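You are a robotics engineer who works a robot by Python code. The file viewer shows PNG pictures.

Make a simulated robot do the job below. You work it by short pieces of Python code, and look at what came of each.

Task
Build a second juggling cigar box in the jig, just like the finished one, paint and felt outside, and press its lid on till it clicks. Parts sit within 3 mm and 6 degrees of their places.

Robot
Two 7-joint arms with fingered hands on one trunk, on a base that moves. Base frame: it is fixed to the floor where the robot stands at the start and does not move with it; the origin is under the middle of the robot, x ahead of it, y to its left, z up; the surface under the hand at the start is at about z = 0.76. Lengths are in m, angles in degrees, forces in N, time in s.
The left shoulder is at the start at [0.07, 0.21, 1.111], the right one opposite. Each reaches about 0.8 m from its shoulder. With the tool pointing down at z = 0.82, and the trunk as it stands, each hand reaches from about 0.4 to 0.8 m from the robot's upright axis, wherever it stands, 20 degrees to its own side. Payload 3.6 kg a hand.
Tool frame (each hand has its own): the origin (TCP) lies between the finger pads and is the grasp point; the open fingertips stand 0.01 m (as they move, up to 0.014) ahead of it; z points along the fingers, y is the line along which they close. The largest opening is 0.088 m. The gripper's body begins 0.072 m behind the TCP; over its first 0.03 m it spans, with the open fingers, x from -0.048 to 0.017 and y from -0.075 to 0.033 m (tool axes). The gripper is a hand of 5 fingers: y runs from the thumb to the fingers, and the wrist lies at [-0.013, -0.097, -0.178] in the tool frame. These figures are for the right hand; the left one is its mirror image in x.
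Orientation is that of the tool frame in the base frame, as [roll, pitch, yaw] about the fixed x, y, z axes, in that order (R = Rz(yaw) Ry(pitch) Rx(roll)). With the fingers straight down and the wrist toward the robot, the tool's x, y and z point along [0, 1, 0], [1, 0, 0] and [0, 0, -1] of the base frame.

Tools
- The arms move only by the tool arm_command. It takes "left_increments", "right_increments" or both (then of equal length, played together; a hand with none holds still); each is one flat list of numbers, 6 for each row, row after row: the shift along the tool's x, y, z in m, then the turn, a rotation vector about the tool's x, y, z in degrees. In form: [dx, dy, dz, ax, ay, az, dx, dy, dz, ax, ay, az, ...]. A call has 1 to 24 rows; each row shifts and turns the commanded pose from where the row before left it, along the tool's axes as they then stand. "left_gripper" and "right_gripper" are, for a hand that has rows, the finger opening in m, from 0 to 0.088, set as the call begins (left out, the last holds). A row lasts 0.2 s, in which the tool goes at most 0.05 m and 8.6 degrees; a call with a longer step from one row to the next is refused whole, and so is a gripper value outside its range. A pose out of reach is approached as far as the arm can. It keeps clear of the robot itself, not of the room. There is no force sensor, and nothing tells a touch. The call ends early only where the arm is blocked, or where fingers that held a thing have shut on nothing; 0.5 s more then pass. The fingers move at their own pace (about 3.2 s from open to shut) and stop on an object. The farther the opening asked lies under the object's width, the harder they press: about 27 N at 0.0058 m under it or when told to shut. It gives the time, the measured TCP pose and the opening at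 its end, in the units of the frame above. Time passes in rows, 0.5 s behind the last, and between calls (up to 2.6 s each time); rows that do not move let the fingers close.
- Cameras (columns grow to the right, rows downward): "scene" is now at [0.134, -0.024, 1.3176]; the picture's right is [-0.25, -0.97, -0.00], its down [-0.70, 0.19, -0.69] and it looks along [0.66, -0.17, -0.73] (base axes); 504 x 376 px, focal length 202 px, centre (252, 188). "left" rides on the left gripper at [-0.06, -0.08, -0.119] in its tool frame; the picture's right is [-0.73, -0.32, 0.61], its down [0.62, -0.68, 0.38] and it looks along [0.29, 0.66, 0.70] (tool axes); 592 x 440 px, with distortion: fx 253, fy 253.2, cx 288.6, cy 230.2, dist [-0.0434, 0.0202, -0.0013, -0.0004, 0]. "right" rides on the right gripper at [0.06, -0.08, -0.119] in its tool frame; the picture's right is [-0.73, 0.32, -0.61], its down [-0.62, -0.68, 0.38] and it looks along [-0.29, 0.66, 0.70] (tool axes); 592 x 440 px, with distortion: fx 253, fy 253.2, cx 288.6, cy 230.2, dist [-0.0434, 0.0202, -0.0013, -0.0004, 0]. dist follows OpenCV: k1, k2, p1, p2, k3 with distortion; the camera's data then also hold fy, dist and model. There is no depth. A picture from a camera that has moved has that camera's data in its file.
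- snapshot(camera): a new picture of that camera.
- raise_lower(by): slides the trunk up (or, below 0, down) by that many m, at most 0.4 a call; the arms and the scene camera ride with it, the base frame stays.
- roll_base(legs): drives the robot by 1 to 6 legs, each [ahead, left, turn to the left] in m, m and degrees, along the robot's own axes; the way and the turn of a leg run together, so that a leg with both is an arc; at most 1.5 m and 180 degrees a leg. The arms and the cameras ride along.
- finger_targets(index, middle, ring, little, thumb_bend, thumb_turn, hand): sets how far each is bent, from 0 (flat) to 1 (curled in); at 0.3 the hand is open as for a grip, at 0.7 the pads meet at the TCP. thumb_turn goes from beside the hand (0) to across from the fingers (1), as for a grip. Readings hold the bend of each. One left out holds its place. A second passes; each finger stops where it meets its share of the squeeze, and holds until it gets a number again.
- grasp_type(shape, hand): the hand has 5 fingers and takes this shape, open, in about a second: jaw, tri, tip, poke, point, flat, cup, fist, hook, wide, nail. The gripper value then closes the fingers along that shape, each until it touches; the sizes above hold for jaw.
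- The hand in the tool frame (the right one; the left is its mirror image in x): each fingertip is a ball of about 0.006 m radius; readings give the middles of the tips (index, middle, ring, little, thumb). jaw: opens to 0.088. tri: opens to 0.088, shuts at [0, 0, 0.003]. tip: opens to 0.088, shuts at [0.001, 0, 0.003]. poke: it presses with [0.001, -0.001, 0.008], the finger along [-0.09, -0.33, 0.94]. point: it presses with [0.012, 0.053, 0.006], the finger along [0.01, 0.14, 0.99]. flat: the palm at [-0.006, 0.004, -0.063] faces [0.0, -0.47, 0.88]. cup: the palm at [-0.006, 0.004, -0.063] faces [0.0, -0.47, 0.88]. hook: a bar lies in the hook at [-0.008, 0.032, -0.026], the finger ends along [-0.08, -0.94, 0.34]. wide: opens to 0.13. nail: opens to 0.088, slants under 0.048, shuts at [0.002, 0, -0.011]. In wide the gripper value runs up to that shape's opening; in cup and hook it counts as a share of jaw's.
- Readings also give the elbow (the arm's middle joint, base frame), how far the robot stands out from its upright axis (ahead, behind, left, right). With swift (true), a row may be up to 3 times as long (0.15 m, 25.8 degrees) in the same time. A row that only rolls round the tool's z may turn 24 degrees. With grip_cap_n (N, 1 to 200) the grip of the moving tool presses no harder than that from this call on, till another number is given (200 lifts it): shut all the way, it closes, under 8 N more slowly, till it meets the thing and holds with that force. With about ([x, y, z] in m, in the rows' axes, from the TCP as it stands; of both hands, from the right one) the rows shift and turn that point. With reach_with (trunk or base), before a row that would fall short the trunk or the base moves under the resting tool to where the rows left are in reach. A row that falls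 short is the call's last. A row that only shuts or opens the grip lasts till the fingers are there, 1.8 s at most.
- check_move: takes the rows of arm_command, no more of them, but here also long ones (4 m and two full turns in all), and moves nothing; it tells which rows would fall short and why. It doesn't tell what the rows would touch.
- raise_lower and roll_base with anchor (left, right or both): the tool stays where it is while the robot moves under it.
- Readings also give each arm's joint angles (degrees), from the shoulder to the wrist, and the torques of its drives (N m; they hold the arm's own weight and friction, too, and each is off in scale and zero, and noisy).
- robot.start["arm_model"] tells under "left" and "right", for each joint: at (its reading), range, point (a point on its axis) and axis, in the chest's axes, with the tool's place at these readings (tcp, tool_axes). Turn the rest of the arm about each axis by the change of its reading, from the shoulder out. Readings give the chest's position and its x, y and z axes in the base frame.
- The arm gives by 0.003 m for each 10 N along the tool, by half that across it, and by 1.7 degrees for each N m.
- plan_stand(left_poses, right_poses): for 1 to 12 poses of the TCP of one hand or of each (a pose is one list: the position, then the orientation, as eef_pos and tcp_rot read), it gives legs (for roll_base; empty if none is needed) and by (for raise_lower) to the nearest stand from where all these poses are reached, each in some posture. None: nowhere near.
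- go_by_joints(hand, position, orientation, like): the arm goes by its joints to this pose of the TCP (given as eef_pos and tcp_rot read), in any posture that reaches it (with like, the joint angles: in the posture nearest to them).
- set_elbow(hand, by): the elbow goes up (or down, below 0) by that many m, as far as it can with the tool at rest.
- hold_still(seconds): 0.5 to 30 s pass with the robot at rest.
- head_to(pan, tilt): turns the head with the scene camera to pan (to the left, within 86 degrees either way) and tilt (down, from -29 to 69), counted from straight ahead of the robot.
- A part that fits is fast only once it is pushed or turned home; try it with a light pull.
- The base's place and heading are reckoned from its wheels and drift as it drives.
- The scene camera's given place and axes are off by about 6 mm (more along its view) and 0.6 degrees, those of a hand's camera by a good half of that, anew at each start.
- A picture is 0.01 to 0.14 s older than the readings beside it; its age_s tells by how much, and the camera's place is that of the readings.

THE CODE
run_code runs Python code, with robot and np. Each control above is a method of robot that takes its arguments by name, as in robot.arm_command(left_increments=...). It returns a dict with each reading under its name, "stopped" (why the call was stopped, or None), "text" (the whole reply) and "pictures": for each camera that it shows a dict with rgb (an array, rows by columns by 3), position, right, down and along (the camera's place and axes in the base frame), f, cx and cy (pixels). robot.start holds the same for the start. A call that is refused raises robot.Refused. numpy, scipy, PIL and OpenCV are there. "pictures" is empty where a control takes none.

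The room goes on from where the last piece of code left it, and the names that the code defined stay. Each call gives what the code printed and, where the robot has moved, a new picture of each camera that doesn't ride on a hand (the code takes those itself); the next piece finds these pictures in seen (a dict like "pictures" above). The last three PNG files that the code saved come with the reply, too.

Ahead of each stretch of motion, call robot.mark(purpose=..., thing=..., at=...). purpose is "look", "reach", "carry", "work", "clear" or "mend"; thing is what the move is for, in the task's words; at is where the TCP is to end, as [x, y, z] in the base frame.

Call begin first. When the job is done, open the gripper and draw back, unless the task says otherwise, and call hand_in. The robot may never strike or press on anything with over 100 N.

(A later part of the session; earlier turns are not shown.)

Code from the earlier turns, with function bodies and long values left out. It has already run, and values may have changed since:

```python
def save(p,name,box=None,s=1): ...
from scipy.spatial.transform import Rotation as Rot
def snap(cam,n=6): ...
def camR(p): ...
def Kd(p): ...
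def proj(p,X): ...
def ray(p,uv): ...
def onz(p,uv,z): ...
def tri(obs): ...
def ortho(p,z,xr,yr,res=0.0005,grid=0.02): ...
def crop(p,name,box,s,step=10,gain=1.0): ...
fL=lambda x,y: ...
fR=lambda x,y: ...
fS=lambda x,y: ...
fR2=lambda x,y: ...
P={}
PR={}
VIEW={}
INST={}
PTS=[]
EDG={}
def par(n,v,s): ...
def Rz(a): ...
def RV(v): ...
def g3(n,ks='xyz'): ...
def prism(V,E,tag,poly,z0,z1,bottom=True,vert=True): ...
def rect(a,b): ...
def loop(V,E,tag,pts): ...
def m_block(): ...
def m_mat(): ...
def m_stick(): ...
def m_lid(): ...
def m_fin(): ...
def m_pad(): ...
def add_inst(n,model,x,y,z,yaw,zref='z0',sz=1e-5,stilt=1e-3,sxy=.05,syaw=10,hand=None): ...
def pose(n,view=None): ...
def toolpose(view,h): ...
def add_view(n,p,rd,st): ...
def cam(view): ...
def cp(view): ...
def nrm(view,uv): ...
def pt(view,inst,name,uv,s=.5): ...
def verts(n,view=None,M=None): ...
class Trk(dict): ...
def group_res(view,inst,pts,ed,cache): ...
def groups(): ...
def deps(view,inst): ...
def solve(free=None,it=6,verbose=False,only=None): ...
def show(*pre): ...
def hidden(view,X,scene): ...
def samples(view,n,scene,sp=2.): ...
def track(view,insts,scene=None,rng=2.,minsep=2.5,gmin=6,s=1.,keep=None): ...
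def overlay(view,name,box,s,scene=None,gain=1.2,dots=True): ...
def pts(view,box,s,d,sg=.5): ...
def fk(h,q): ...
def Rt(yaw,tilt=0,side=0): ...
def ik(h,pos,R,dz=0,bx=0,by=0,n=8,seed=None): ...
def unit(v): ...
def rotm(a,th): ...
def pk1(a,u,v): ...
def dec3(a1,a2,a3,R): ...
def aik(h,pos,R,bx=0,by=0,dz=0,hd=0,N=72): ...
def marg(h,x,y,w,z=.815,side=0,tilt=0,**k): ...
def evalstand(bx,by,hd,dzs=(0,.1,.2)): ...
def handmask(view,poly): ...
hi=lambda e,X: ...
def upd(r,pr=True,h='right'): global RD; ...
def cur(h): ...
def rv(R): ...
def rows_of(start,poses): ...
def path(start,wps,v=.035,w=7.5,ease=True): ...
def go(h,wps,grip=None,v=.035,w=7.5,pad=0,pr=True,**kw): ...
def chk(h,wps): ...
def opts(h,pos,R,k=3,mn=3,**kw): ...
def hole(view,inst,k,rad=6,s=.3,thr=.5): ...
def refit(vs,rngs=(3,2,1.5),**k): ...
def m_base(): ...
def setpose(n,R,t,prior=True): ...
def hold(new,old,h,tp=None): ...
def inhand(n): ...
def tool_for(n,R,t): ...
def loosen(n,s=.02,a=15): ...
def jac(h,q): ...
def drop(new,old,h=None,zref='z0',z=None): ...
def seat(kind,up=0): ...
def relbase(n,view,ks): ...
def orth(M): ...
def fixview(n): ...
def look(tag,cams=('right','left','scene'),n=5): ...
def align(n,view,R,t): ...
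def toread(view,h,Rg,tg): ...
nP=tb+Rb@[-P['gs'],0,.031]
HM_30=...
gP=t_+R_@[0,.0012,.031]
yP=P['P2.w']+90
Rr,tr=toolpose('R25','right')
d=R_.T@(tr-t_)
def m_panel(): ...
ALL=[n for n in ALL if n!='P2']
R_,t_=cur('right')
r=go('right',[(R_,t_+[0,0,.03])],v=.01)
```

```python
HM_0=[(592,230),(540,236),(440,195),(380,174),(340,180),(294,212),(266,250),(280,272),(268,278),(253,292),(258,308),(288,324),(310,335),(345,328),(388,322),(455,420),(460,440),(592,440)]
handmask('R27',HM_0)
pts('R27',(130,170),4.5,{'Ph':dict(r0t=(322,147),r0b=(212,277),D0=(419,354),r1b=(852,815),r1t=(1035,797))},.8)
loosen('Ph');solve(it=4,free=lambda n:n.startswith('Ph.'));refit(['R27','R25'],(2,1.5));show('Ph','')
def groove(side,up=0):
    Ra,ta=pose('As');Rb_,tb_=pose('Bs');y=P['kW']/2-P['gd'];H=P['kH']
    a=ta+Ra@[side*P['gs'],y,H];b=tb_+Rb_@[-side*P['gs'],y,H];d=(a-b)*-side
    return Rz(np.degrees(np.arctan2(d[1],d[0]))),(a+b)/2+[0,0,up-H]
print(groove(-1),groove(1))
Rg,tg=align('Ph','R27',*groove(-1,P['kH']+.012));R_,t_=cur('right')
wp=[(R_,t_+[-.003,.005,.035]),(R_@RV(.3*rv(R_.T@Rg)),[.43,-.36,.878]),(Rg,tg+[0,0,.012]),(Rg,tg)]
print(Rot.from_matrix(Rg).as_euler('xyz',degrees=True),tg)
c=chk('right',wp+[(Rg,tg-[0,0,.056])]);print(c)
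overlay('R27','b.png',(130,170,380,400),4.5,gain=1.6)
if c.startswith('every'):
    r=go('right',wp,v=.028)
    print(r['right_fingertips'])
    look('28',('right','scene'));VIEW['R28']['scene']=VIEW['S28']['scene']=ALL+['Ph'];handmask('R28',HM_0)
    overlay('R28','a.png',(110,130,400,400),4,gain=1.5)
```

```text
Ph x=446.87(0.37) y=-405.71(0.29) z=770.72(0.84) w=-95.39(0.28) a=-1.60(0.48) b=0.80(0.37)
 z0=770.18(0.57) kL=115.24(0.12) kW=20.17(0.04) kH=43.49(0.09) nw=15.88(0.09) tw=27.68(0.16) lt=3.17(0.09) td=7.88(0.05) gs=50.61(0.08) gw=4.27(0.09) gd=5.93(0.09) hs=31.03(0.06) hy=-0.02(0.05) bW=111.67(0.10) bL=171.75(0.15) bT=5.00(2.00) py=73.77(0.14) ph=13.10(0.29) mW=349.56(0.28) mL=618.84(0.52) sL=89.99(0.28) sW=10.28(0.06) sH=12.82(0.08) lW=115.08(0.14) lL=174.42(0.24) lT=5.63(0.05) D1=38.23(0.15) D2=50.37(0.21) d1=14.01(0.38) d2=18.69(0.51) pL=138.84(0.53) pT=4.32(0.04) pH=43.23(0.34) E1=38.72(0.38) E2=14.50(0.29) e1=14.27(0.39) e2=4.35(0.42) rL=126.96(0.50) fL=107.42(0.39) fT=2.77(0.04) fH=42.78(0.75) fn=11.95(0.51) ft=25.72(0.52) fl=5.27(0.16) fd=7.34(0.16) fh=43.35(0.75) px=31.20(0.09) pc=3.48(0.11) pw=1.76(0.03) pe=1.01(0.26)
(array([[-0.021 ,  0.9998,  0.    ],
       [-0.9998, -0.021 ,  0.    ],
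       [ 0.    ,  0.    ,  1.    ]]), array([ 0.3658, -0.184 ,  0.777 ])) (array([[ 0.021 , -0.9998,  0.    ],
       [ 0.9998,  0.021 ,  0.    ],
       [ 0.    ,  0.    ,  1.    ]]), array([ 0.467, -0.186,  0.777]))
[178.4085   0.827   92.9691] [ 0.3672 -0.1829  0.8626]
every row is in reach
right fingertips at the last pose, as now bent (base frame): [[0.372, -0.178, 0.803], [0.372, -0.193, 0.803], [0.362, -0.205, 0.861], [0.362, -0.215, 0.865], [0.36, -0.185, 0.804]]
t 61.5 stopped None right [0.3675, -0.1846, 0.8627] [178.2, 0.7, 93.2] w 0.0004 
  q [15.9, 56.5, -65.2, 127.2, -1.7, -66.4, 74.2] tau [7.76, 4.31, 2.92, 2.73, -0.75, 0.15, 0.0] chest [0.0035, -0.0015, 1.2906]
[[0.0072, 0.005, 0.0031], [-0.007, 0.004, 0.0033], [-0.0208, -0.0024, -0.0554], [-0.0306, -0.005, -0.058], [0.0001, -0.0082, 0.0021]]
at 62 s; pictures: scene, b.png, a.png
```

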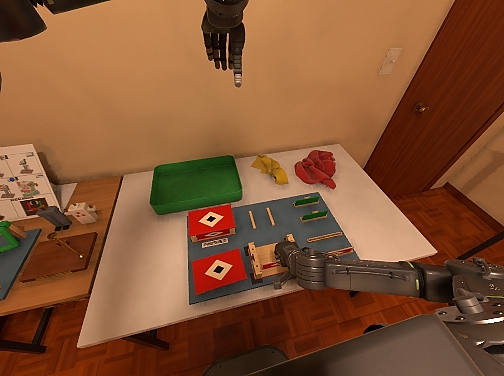

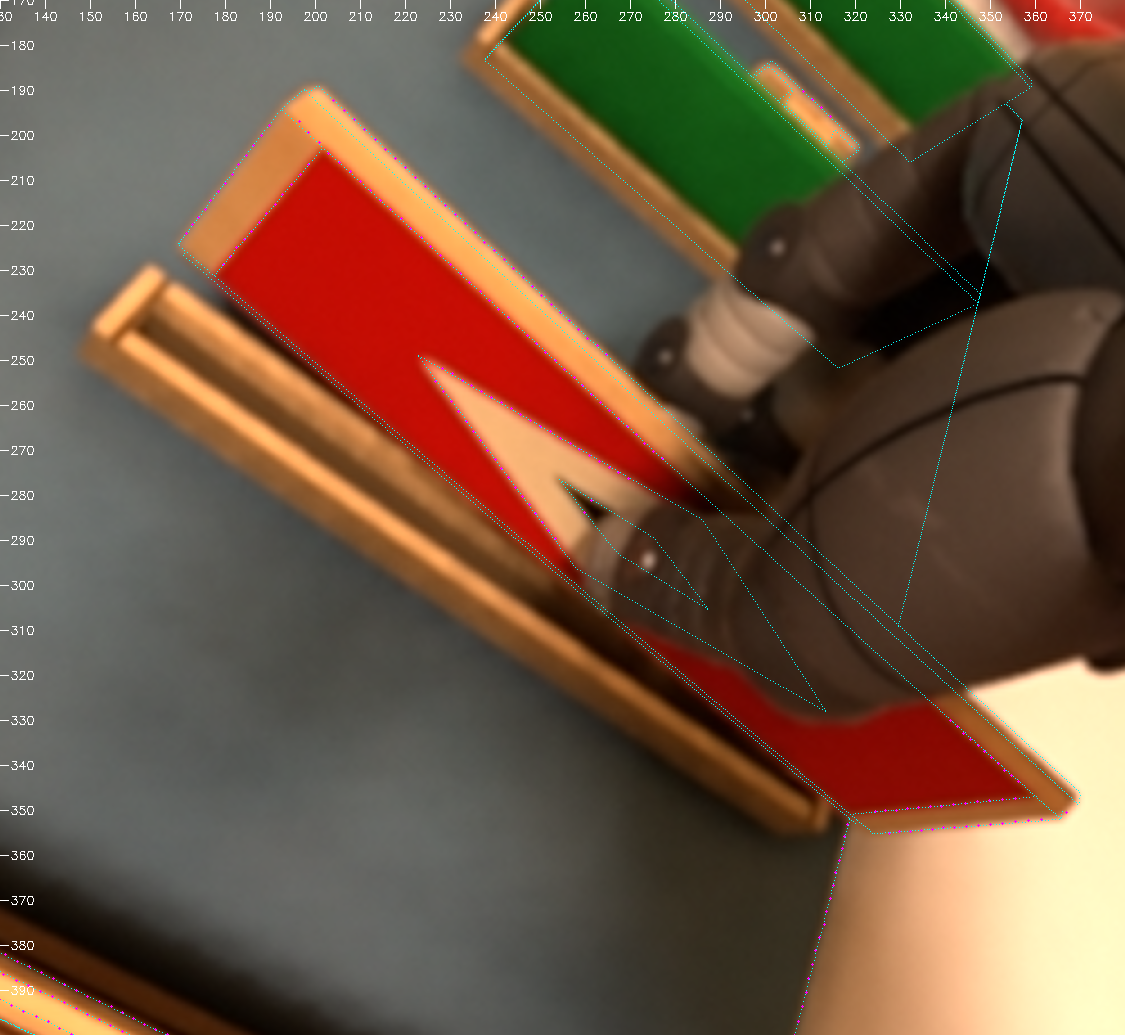

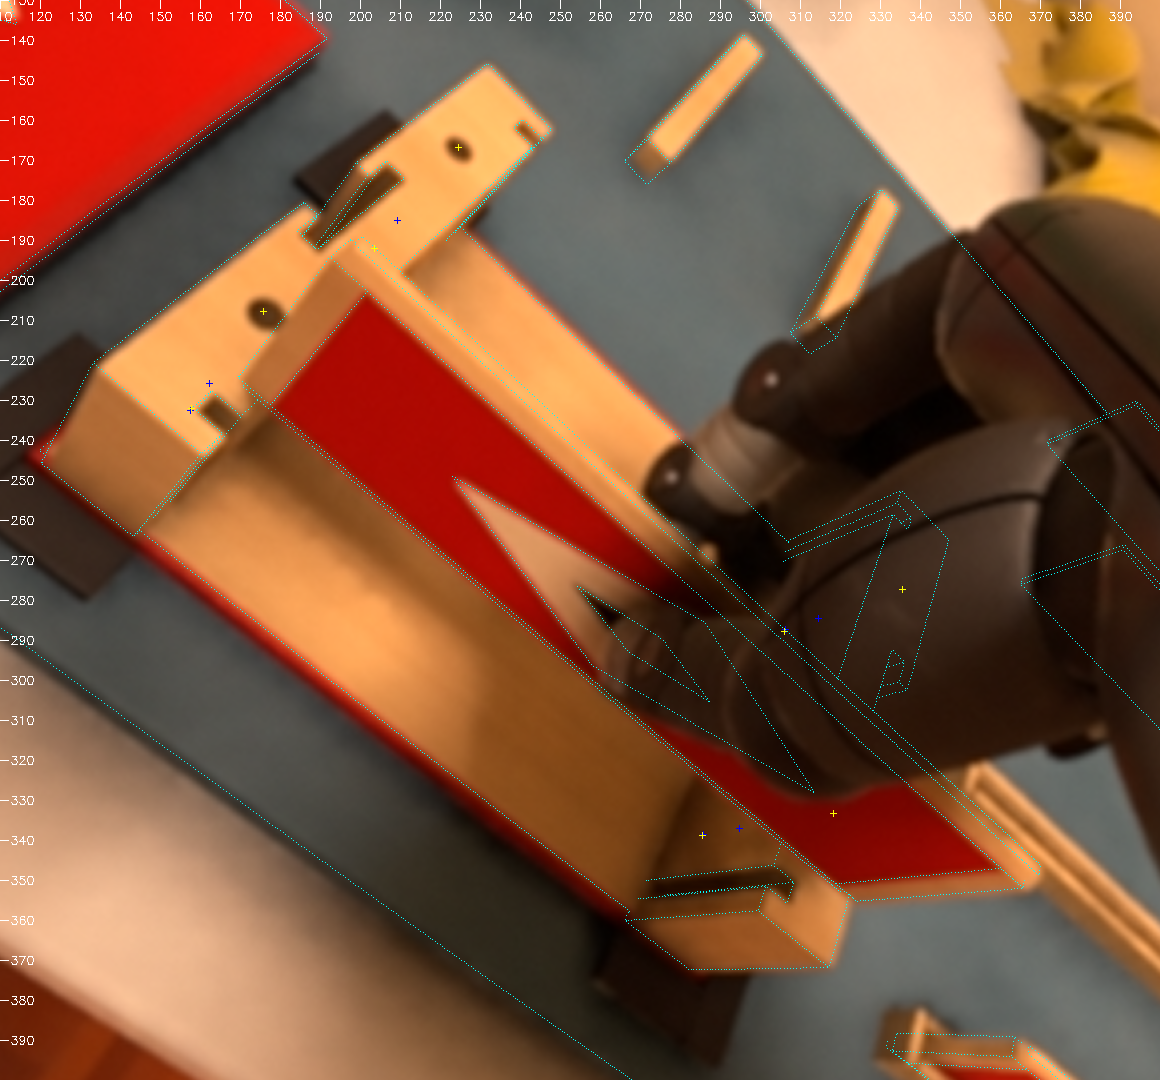

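```python
def relto(n,view,R,t,loc):
    Ro,to=pose(n,view);X=(np.array(loc)@Ro.T+to-t)@R;print(' '.join(str(((x-l)*1000).round(2)) for x,l in zip(X,np.array(loc))),'rot',rv(R.T@Ro).round(2));return X-loc
PLOC=[(-.069,0,0),(.069,0,0),(0,0,.043)]
hole('R28','Bs','h0',6);refit(['R28'],(2,1.5));show('As','Bs','Ph','sr28')
relto('Ph','R28',*groove(-1,P['kH']),PLOC)
r=go('right',[align('Ph','R28',*groove(-1,P['kH']+.0025))],v=.004,w=2)
look('29',('right',));VIEW['R29']['scene']=ALL+['Ph'];handmask('R29',HM_0);refit(['R29'],(2,1.5))
relto('Ph','R29',*groove(-1,P['kH']),PLOC)
overlay('R29','a.png',(130,180,220,270),10,gain=1.3,dots=False);overlay('R29','b.png',(280,310,370,400),10,gain=2,dots=False);
```

```text
As x=414.75(0.16) y=-258.79(0.18) z=6.56(0.15) w=-0.99(0.09) a=0.02(0.13) b=0.09(0.09)
Bs x=417.23(0.31) y=-111.26(0.26) z=7.11(0.34) w=179.25(0.13) a=-0.44(0.21) b=-0.26(0.17)
Ph x=446.97(0.32) y=-405.86(0.27) z=770.68(0.79) w=-95.60(0.23) a=-1.21(0.39) b=0.45(0.31)
sr28 x=-0.02(0.18) y=0.18(0.21) z=-0.38(0.16) a=-0.07(0.04) b=0.08(0.04) c=0.07(0.03)
[ 2.16  0.99 11.36] [ 2.15  0.75 11.84] [ 2.    0.46 11.6 ] rot [ 0.54 -0.2  -0.1 ]
t 62.7 stopped None right [0.3656, -0.1828, 0.8535] [178.9, 0.6, 93.2] w 0.0004 
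  q [15.7, 55.5, -65.4, 125.6, -1.7, -65.7, 74.1] tau [8.62, 4.29, 3.0, 2.73, -0.68, 0.16, -0.01] chest [0.0026, -0.0021, 1.29]
[-0.43  0.8   2.88] [-0.43  0.11  3.47] [-0.61  0.47  3.17] rot [-0.02 -0.24 -0.29]
at 63 s; pictures: scene, a.png, b.png
```

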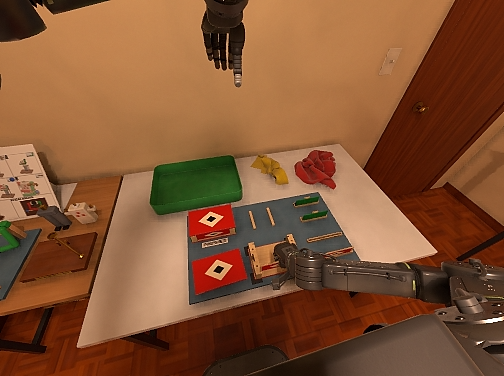

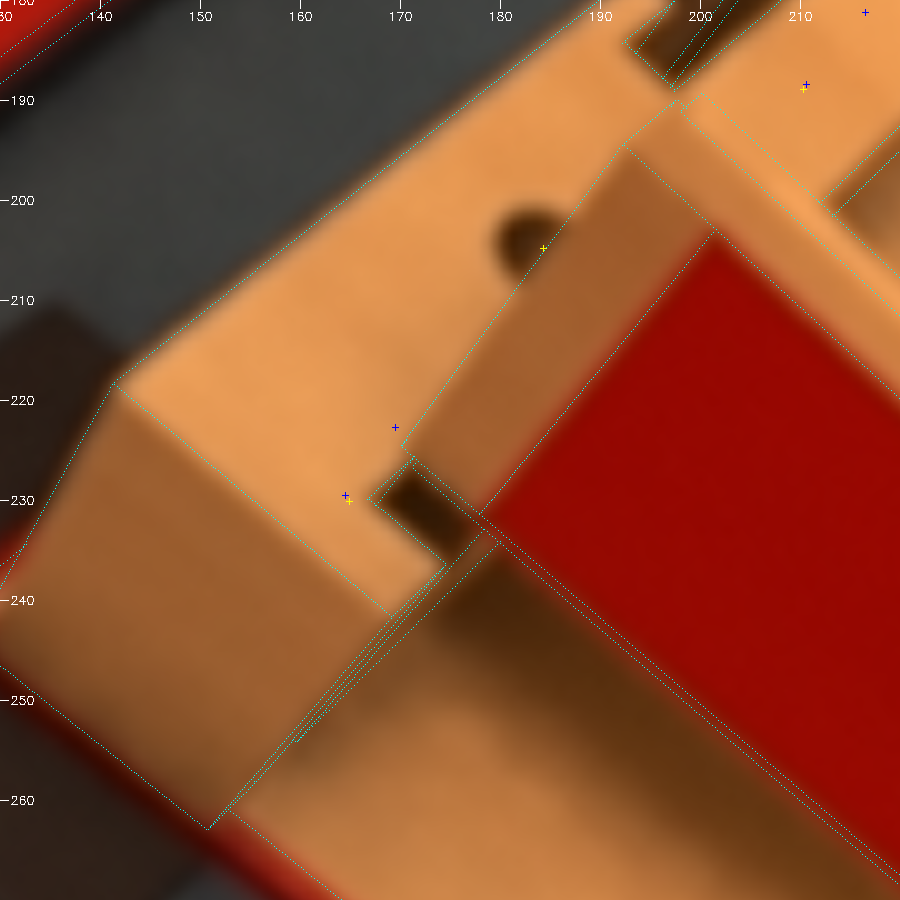

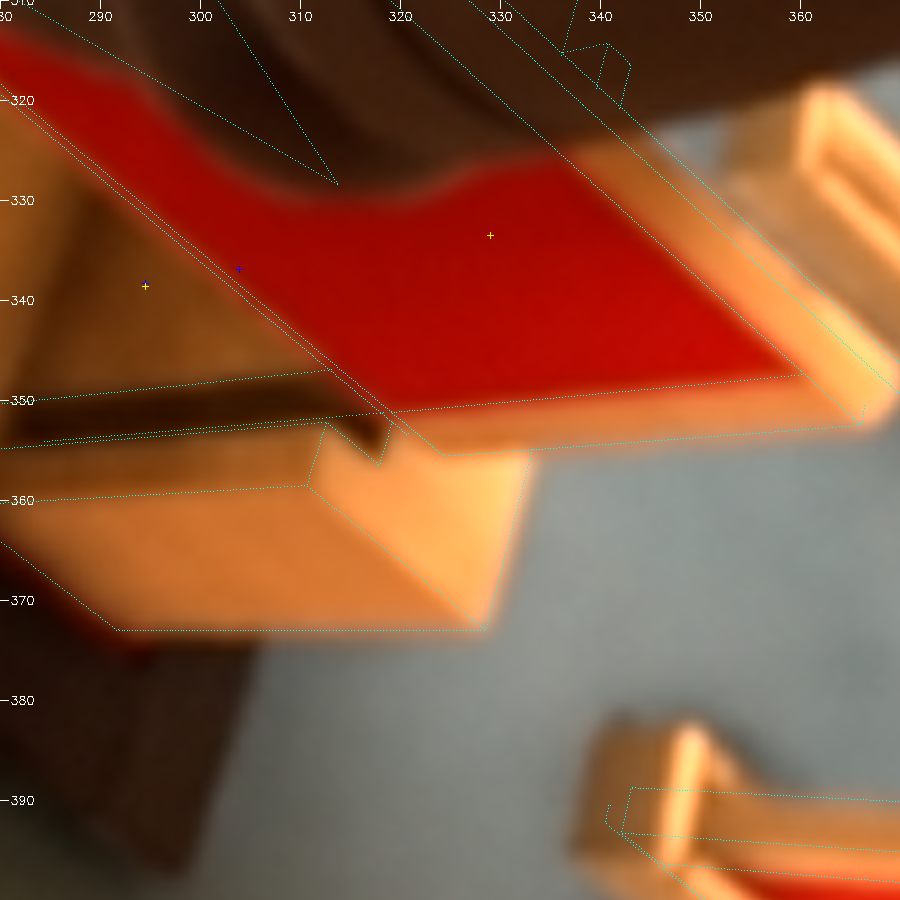

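```python
r=go('right',[align('Ph','R29',*groove(-1,P['kH']+.001)),align('Ph','R29',*groove(-1,P['kH']-.007))],v=.003,w=2)
print(r['right_fingertips'])
look('30',('right',));VIEW['R30']['scene']=ALL+['Ph'];handmask('R30',HM_0)
overlay('R30','a.png',(110,130,400,400),4,gain=1.5);
```

```text
t 64.4 stopped None right [0.3653, -0.1832, 0.8428] [178.9, 0.3, 93.6] w 0.0014 
  q [14.9, 55.2, -65.7, 123.7, -2.8, -63.6, 74.3] tau [7.38, 5.12, 2.99, 2.69, -0.59, 0.12, 0.01] chest [0.0025, -0.0021, 1.29]
[[0.0072, 0.005, 0.0031], [-0.007, 0.004, 0.0033], [-0.0208, -0.0024, -0.0554], [-0.0306, -0.005, -0.058], [-0.0012, -0.0071, 0.0014]]
at 64 s; pictures: scene, a.png
```

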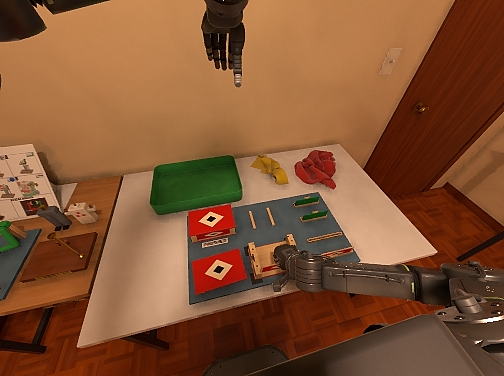

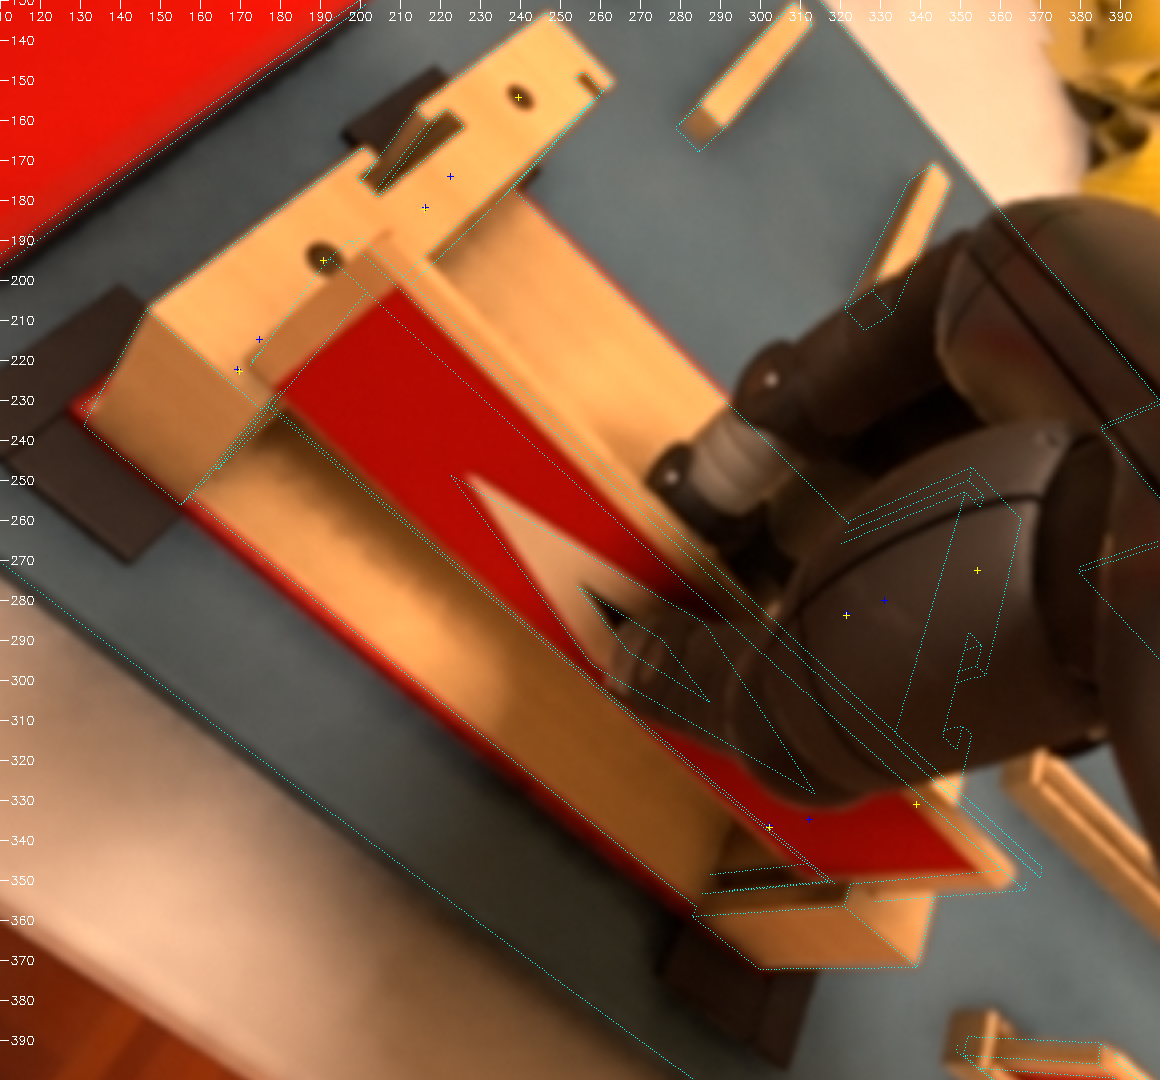

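```python
hold('Ph2','Ph','right');loosen('Ph2',.005,8);VIEW['R30']['scene']=ALL+['Ph2']
pts('R30',(110,130),4,{'Ph2':dict(r0t=(399,285),r0b=(272,389),D0=(465,473),r1t=(984,868))},1)
solve(it=4,free=lambda n:n.startswith('Ph2.'));refit(['R30'],(2,1.5,1.5))
relto('Ph2','R30',*groove(-1,P['kH']),PLOC);show('Bs','As','')
overlay('R30','a.png',(140,170,230,260),11,gain=1.3,dots=False);crop(VIEW['R30'],'b.png',(140,170,230,260),11,gain=1.3);overlay('R30','c.png',(280,310,370,400),10,gain=2,dots=False);
```

```text
[-1.24 -2.92 -0.12] [ -1.98   0.45 -13.99] [ 2.7  -0.86 -7.27] rot [-0.42  5.76  1.43]
Bs x=417.25(0.26) y=-111.14(0.23) z=7.04(0.27) w=179.29(0.09) a=-0.43(0.20) b=-0.18(0.13)
As x=414.78(0.14) y=-258.72(0.17) z=6.53(0.13) w=-0.97(0.08) a=0.03(0.13) b=0.12(0.08)
 z0=770.32(0.54) kL=115.27(0.11) kW=20.18(0.04) kH=43.39(0.09) nw=15.87(0.09) tw=27.66(0.16) lt=3.19(0.08) td=7.88(0.05) gs=50.63(0.07) gw=4.25(0.09) gd=5.93(0.09) hs=31.01(0.05) hy=-0.02(0.05) bW=111.68(0.09) bL=171.98(0.14) bT=5.00(2.00) py=73.88(0.13) ph=13.09(0.29) mW=349.48(0.25) mL=619.18(0.47) sL=90.10(0.27) sW=10.30(0.06) sH=12.68(0.08) lW=114.94(0.11) lL=175.10(0.20) lT=5.63(0.05) D1=38.47(0.10) D2=50.56(0.15) d1=14.19(0.17) d2=19.14(0.23) pL=138.70(0.49) pT=4.30(0.04) pH=43.14(0.26) E1=38.78(0.32) E2=14.50(0.20) e1=14.26(0.39) e2=4.25(0.38) rL=126.85(0.46) fL=107.35(0.41) fT=2.77(0.04) fH=42.71(0.75) fn=12.16(0.54) ft=25.54(0.53) fl=5.25(0.16) fd=7.32(0.16) fh=43.31(0.75) px=31.19(0.09) pc=3.32(0.08) pw=1.78(0.03) pe=0.98(0.25)
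at 64 s; pictures: a.png, b.png, c.png
```

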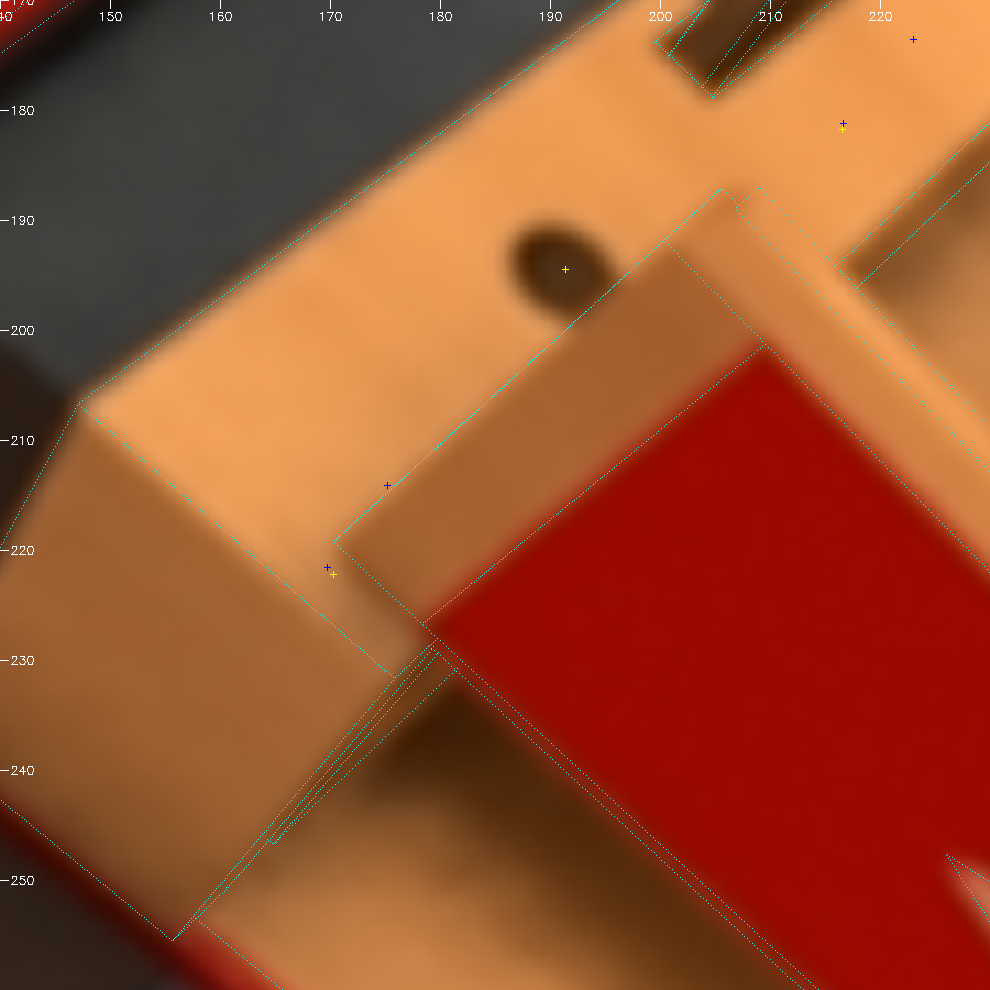

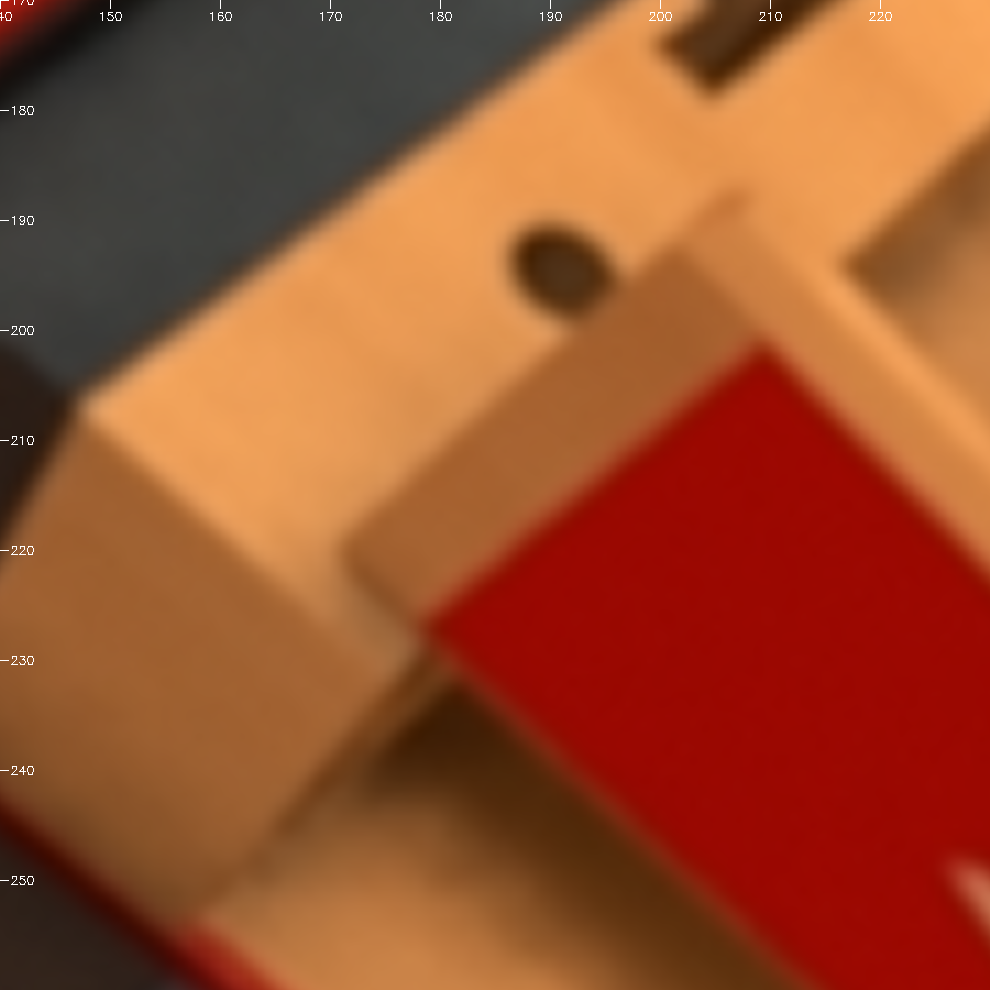

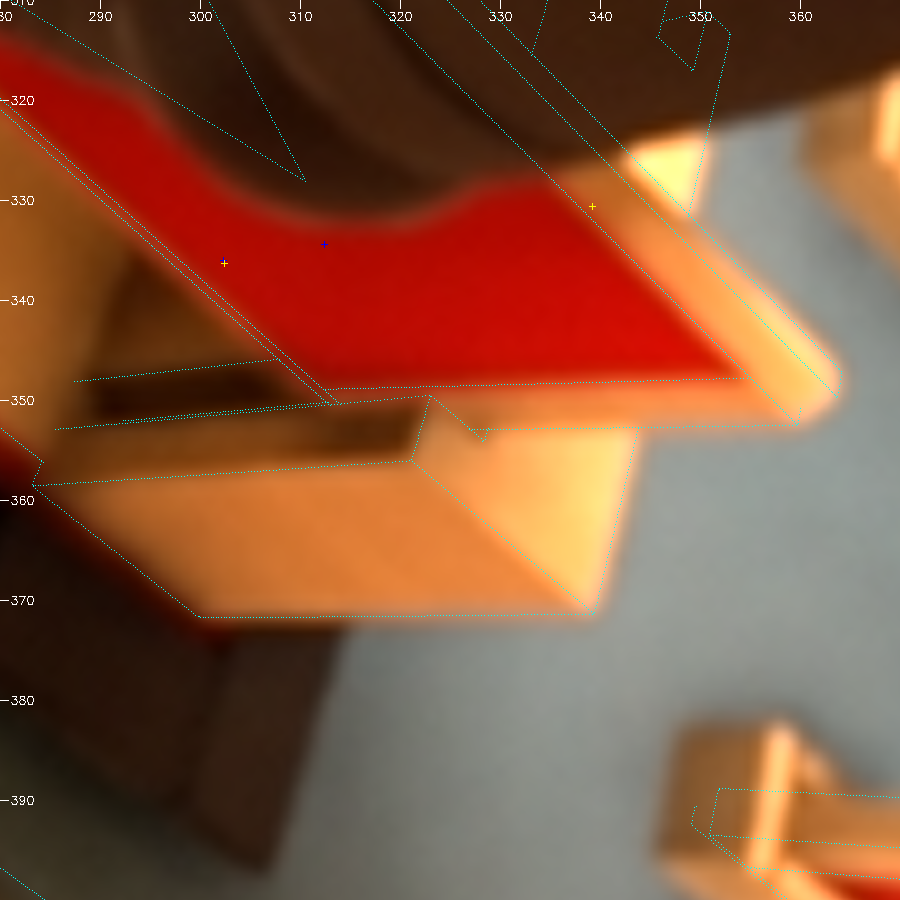

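```python
def gpose(side,zl,zr,dx=0,dyl=0,dyr=0):
    R,t=groove(side,P['kH']);return R@Rz(np.degrees((dyr-dyl)/.138))@RV([0,np.degrees((zl-zr)/.138),0]),t+R@[dx,(dyl+dyr)/2,(zl+zr)/2]
g=align('Ph2','R30',*gpose(-1,.0005,-.006,0,0,.0002))
robot.mark(purpose='mend',thing='side panel',at=[float(x) for x in g[1]])
r=go('right',[g],v=.002,w=1.2)
print(r['right_fingertips'])
look('31',('right',));handmask('R31',HM_0);hold('Ph3','Ph2','right');loosen('Ph3',.003,4);VIEW['R31']['scene']=ALL+['Ph3']
overlay('R31','a.png',(110,130,400,400),3.5,gain=1.5);
refit(['R31'],(4,3,2,1.5));relto('Ph3','R31',*groove(-1,P['kH']),PLOC);relto('Ph2','R31',*groove(-1,P['kH']),PLOC)
overlay('R31','b.png',(140,170,230,260),10,gain=1.3,dots=False);overlay('R31','c.png',(280,310,370,400),8,gain=2,dots=False);
```

```text
t 65.5 stopped None right [0.3677, -0.183, 0.847] [178.7, 3.5, 92.3] w 0.0014 
  q [15.3, 53.3, -65.9, 124.5, -4.0, -69.2, 73.3] tau [8.92, 4.02, 2.81, 3.05, -0.81, 0.05, -0.02] chest [0.0025, -0.0021, 1.29]
[[0.0072, 0.005, 0.0031], [-0.007, 0.004, 0.0033], [-0.0208, -0.0024, -0.0554], [-0.0306, -0.005, -0.058], [-0.0012, -0.0071, 0.0014]]
[ 0.33 -0.45 -1.38] [ 0.31  0.23 -3.87] [ 1.09  0.63 -2.64] rot [-0.99  1.03  0.29]
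[-0.47 -0.12  1.18] [-0.63  0.15 -5.49] [ 1.53  0.02 -2.2 ] rot [-0.01  2.77  0.11]
at 66 s; pictures: scene, a.png, b.png, c.png
```

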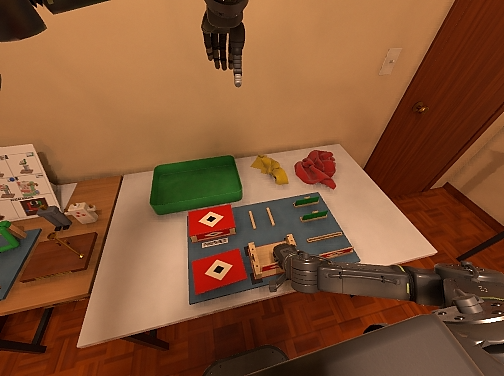

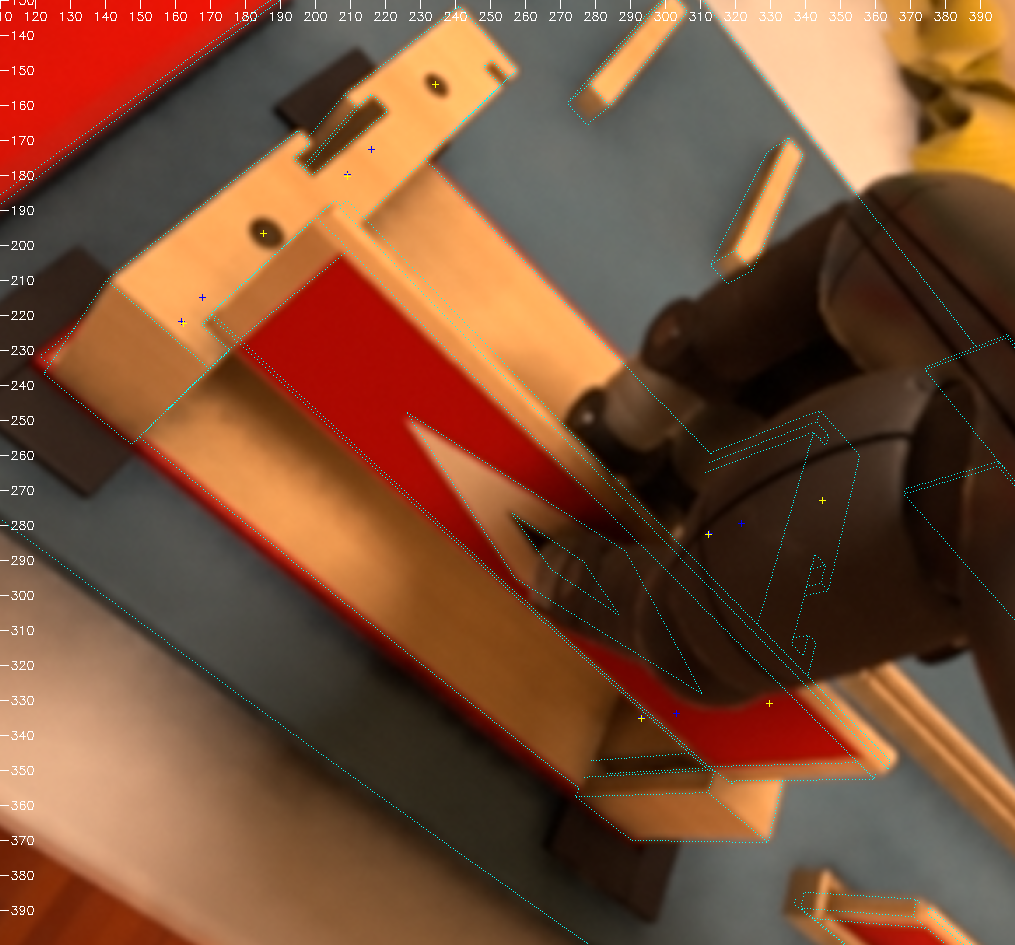

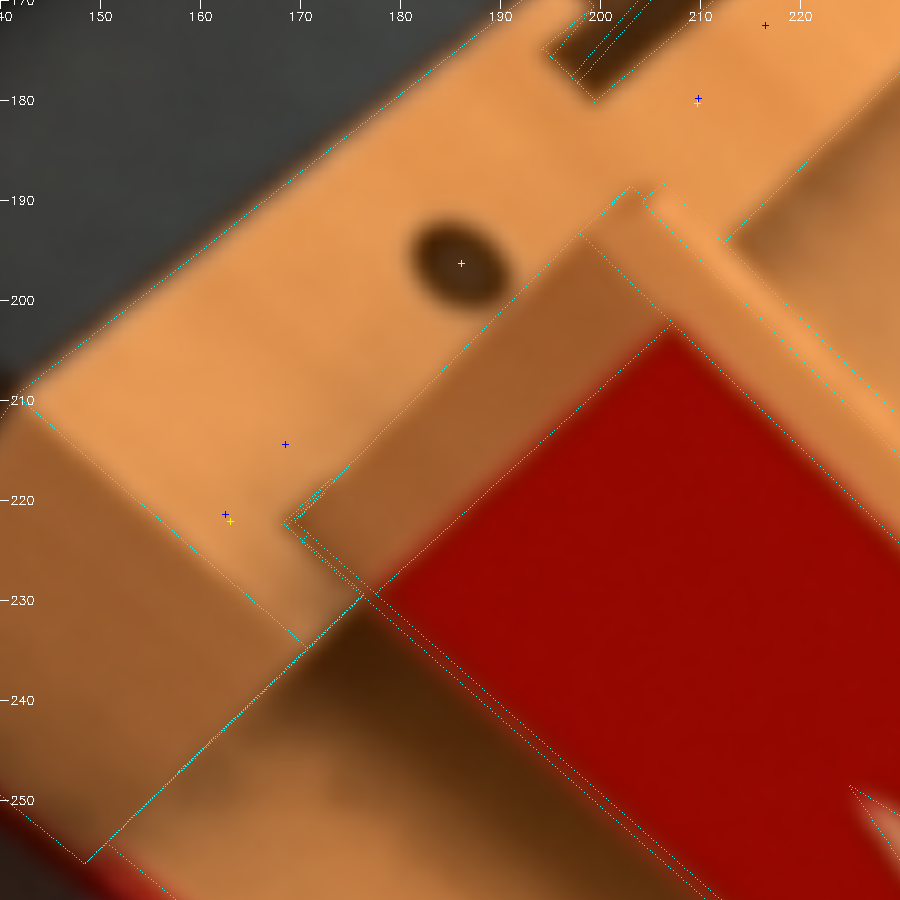

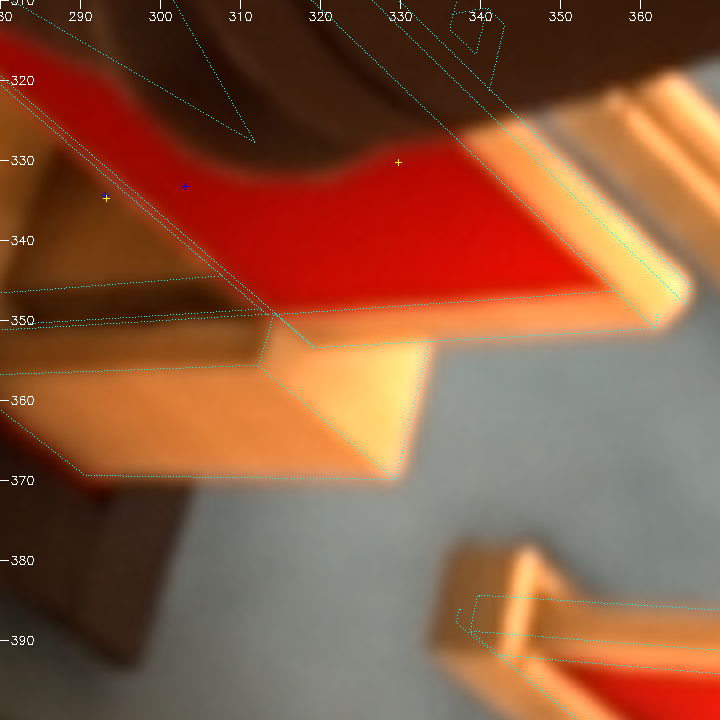

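```python
robot.mark(purpose='work',thing='side panel',at=[float(x) for x in nP])
r=go('right',[align('Ph3','R31',*gpose(-1,-.004,-.005,0.0002)),align('Ph3','R31',*gpose(-1,-.012,-.012))],v=.002,w=1.2)
print(r['right_fingertips'])
def relook(tag,new,old,h='right',mask=None,rngs=(4,3,2,1.5)):
    v=h[0].upper()+tag;look(tag,(h,));handmask(v,mask or HM_0);hold(new,old,h);loosen(new,.003,4);VIEW[v]['scene']=ALL+[new]
    fr=lambda n:n.split('.')[0] in(new,VIEW[v]['st'][h])
    refit([v],rngs,free=fr,only=lambda a,b:a==v);return v
v=relook('32','Ph4','Ph3');relto('Ph4',v,*groove(-1,P['kH']),PLOC);relto('Ph3',v,*groove(-1,P['kH']),PLOC)
overlay(v,'a.png',(110,130,400,400),3.5,gain=1.5,dots=False);
```

```text
t 67.2 stopped None right [0.3669, -0.1823, 0.8391] [177.8, 4.3, 91.7] w 0.0015 
  q [14.3, 52.2, -66.4, 123.0, -6.9, -69.2, 74.3] tau [8.76, 3.92, 2.86, 2.75, -0.57, 0.12, -0.01] chest [0.0025, -0.002, 1.29]
[[0.0069, 0.0039, 0.0033], [-0.0083, 0.0021, 0.0028], [-0.0208, -0.0024, -0.0554], [-0.0306, -0.005, -0.058], [-0.0012, -0.0071, 0.0014]]
[-0.13 -4.11 -6.76] [ -0.27  -0.7  -11.93] [ 1.45 -3.72 -9.4 ] rot [1.78 2.17 1.38]
[  0.68  -0.28 -11.05] [  0.68  -0.79 -11.67] [  0.87  -0.5  -11.36] rot [-0.05  0.26 -0.21]
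at 67 s; pictures: scene, a.png
```

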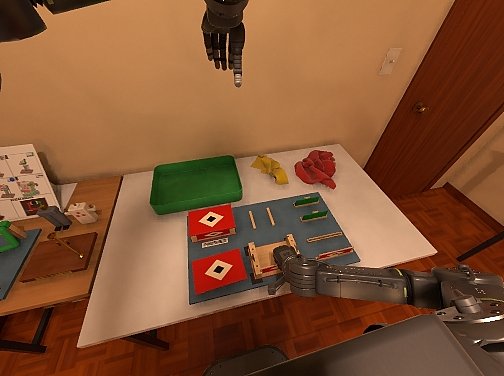

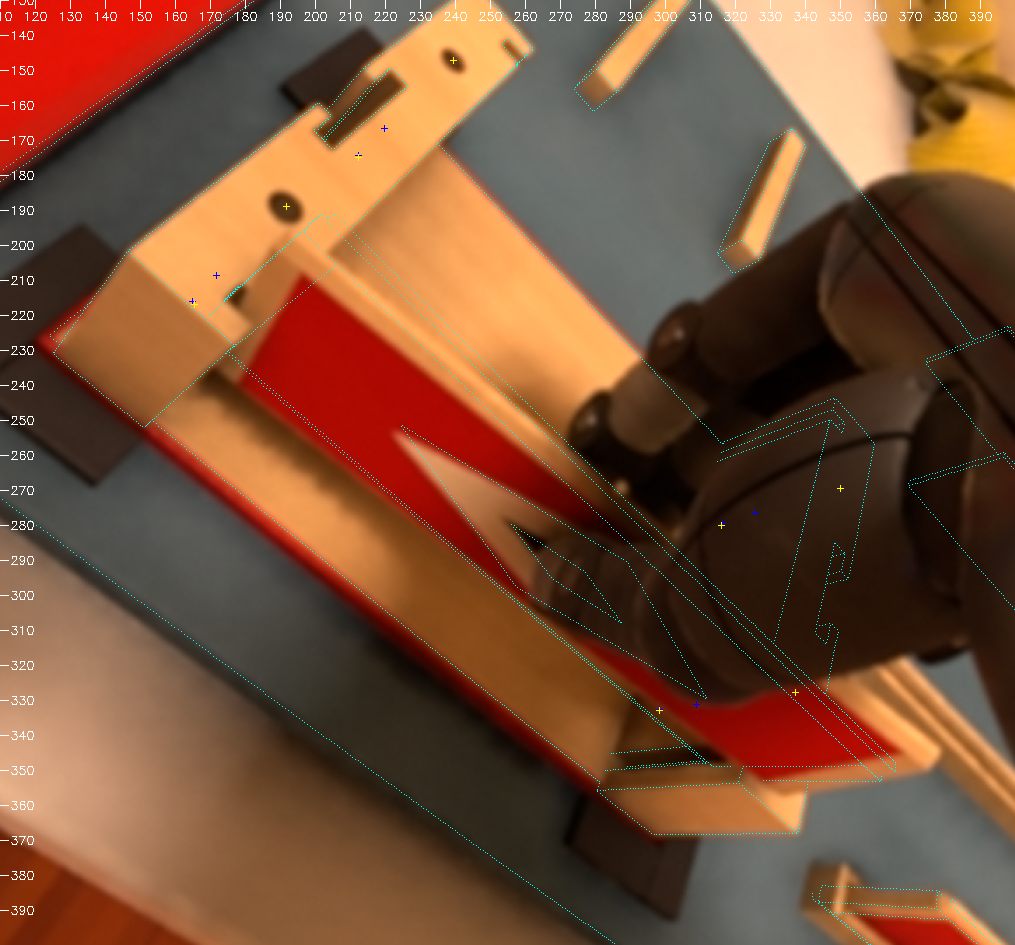

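```python
def fitlocal(v,n,rngs=(3,2,1.5),d=None,box=None,s=None):
    h=VIEW[v]['cam'];fr=lambda q:q.split('.')[0] in(n,VIEW[v]['st'][h]);on=lambda a,b:a==v
    if d:
        EDG.pop((v,n),None);loosen(n,.01,15);pts(v,box,s,{n:d},1);solve(it=5,free=fr,only=on)
    refit([v],rngs,free=fr,only=on)
fitlocal('R32','Ph4',d=dict(r0t=(304,272),r0b=(238,385),D0=(390,428),r1t=(905,751),r1b=(762,783)),box=(110,130),s=3.5)
relto('Ph4','R32',*groove(-1,P['kH']),PLOC)
overlay('R32','a.png',(140,170,230,260),10,gain=1.3,dots=False);crop(VIEW['R32'],'b.png',(280,310,390,390),10,gain=2);overlay('R32','c.png',(280,310,390,390),10,gain=2,dots=False);
```

```text
[  6.01   1.06 -22.35] [ 4.05 -2.84  0.51] [ -2.09  -0.77 -11.51] rot [-0.03 -9.54 -1.63]
at 67 s; pictures: a.png, b.png, c.png
```

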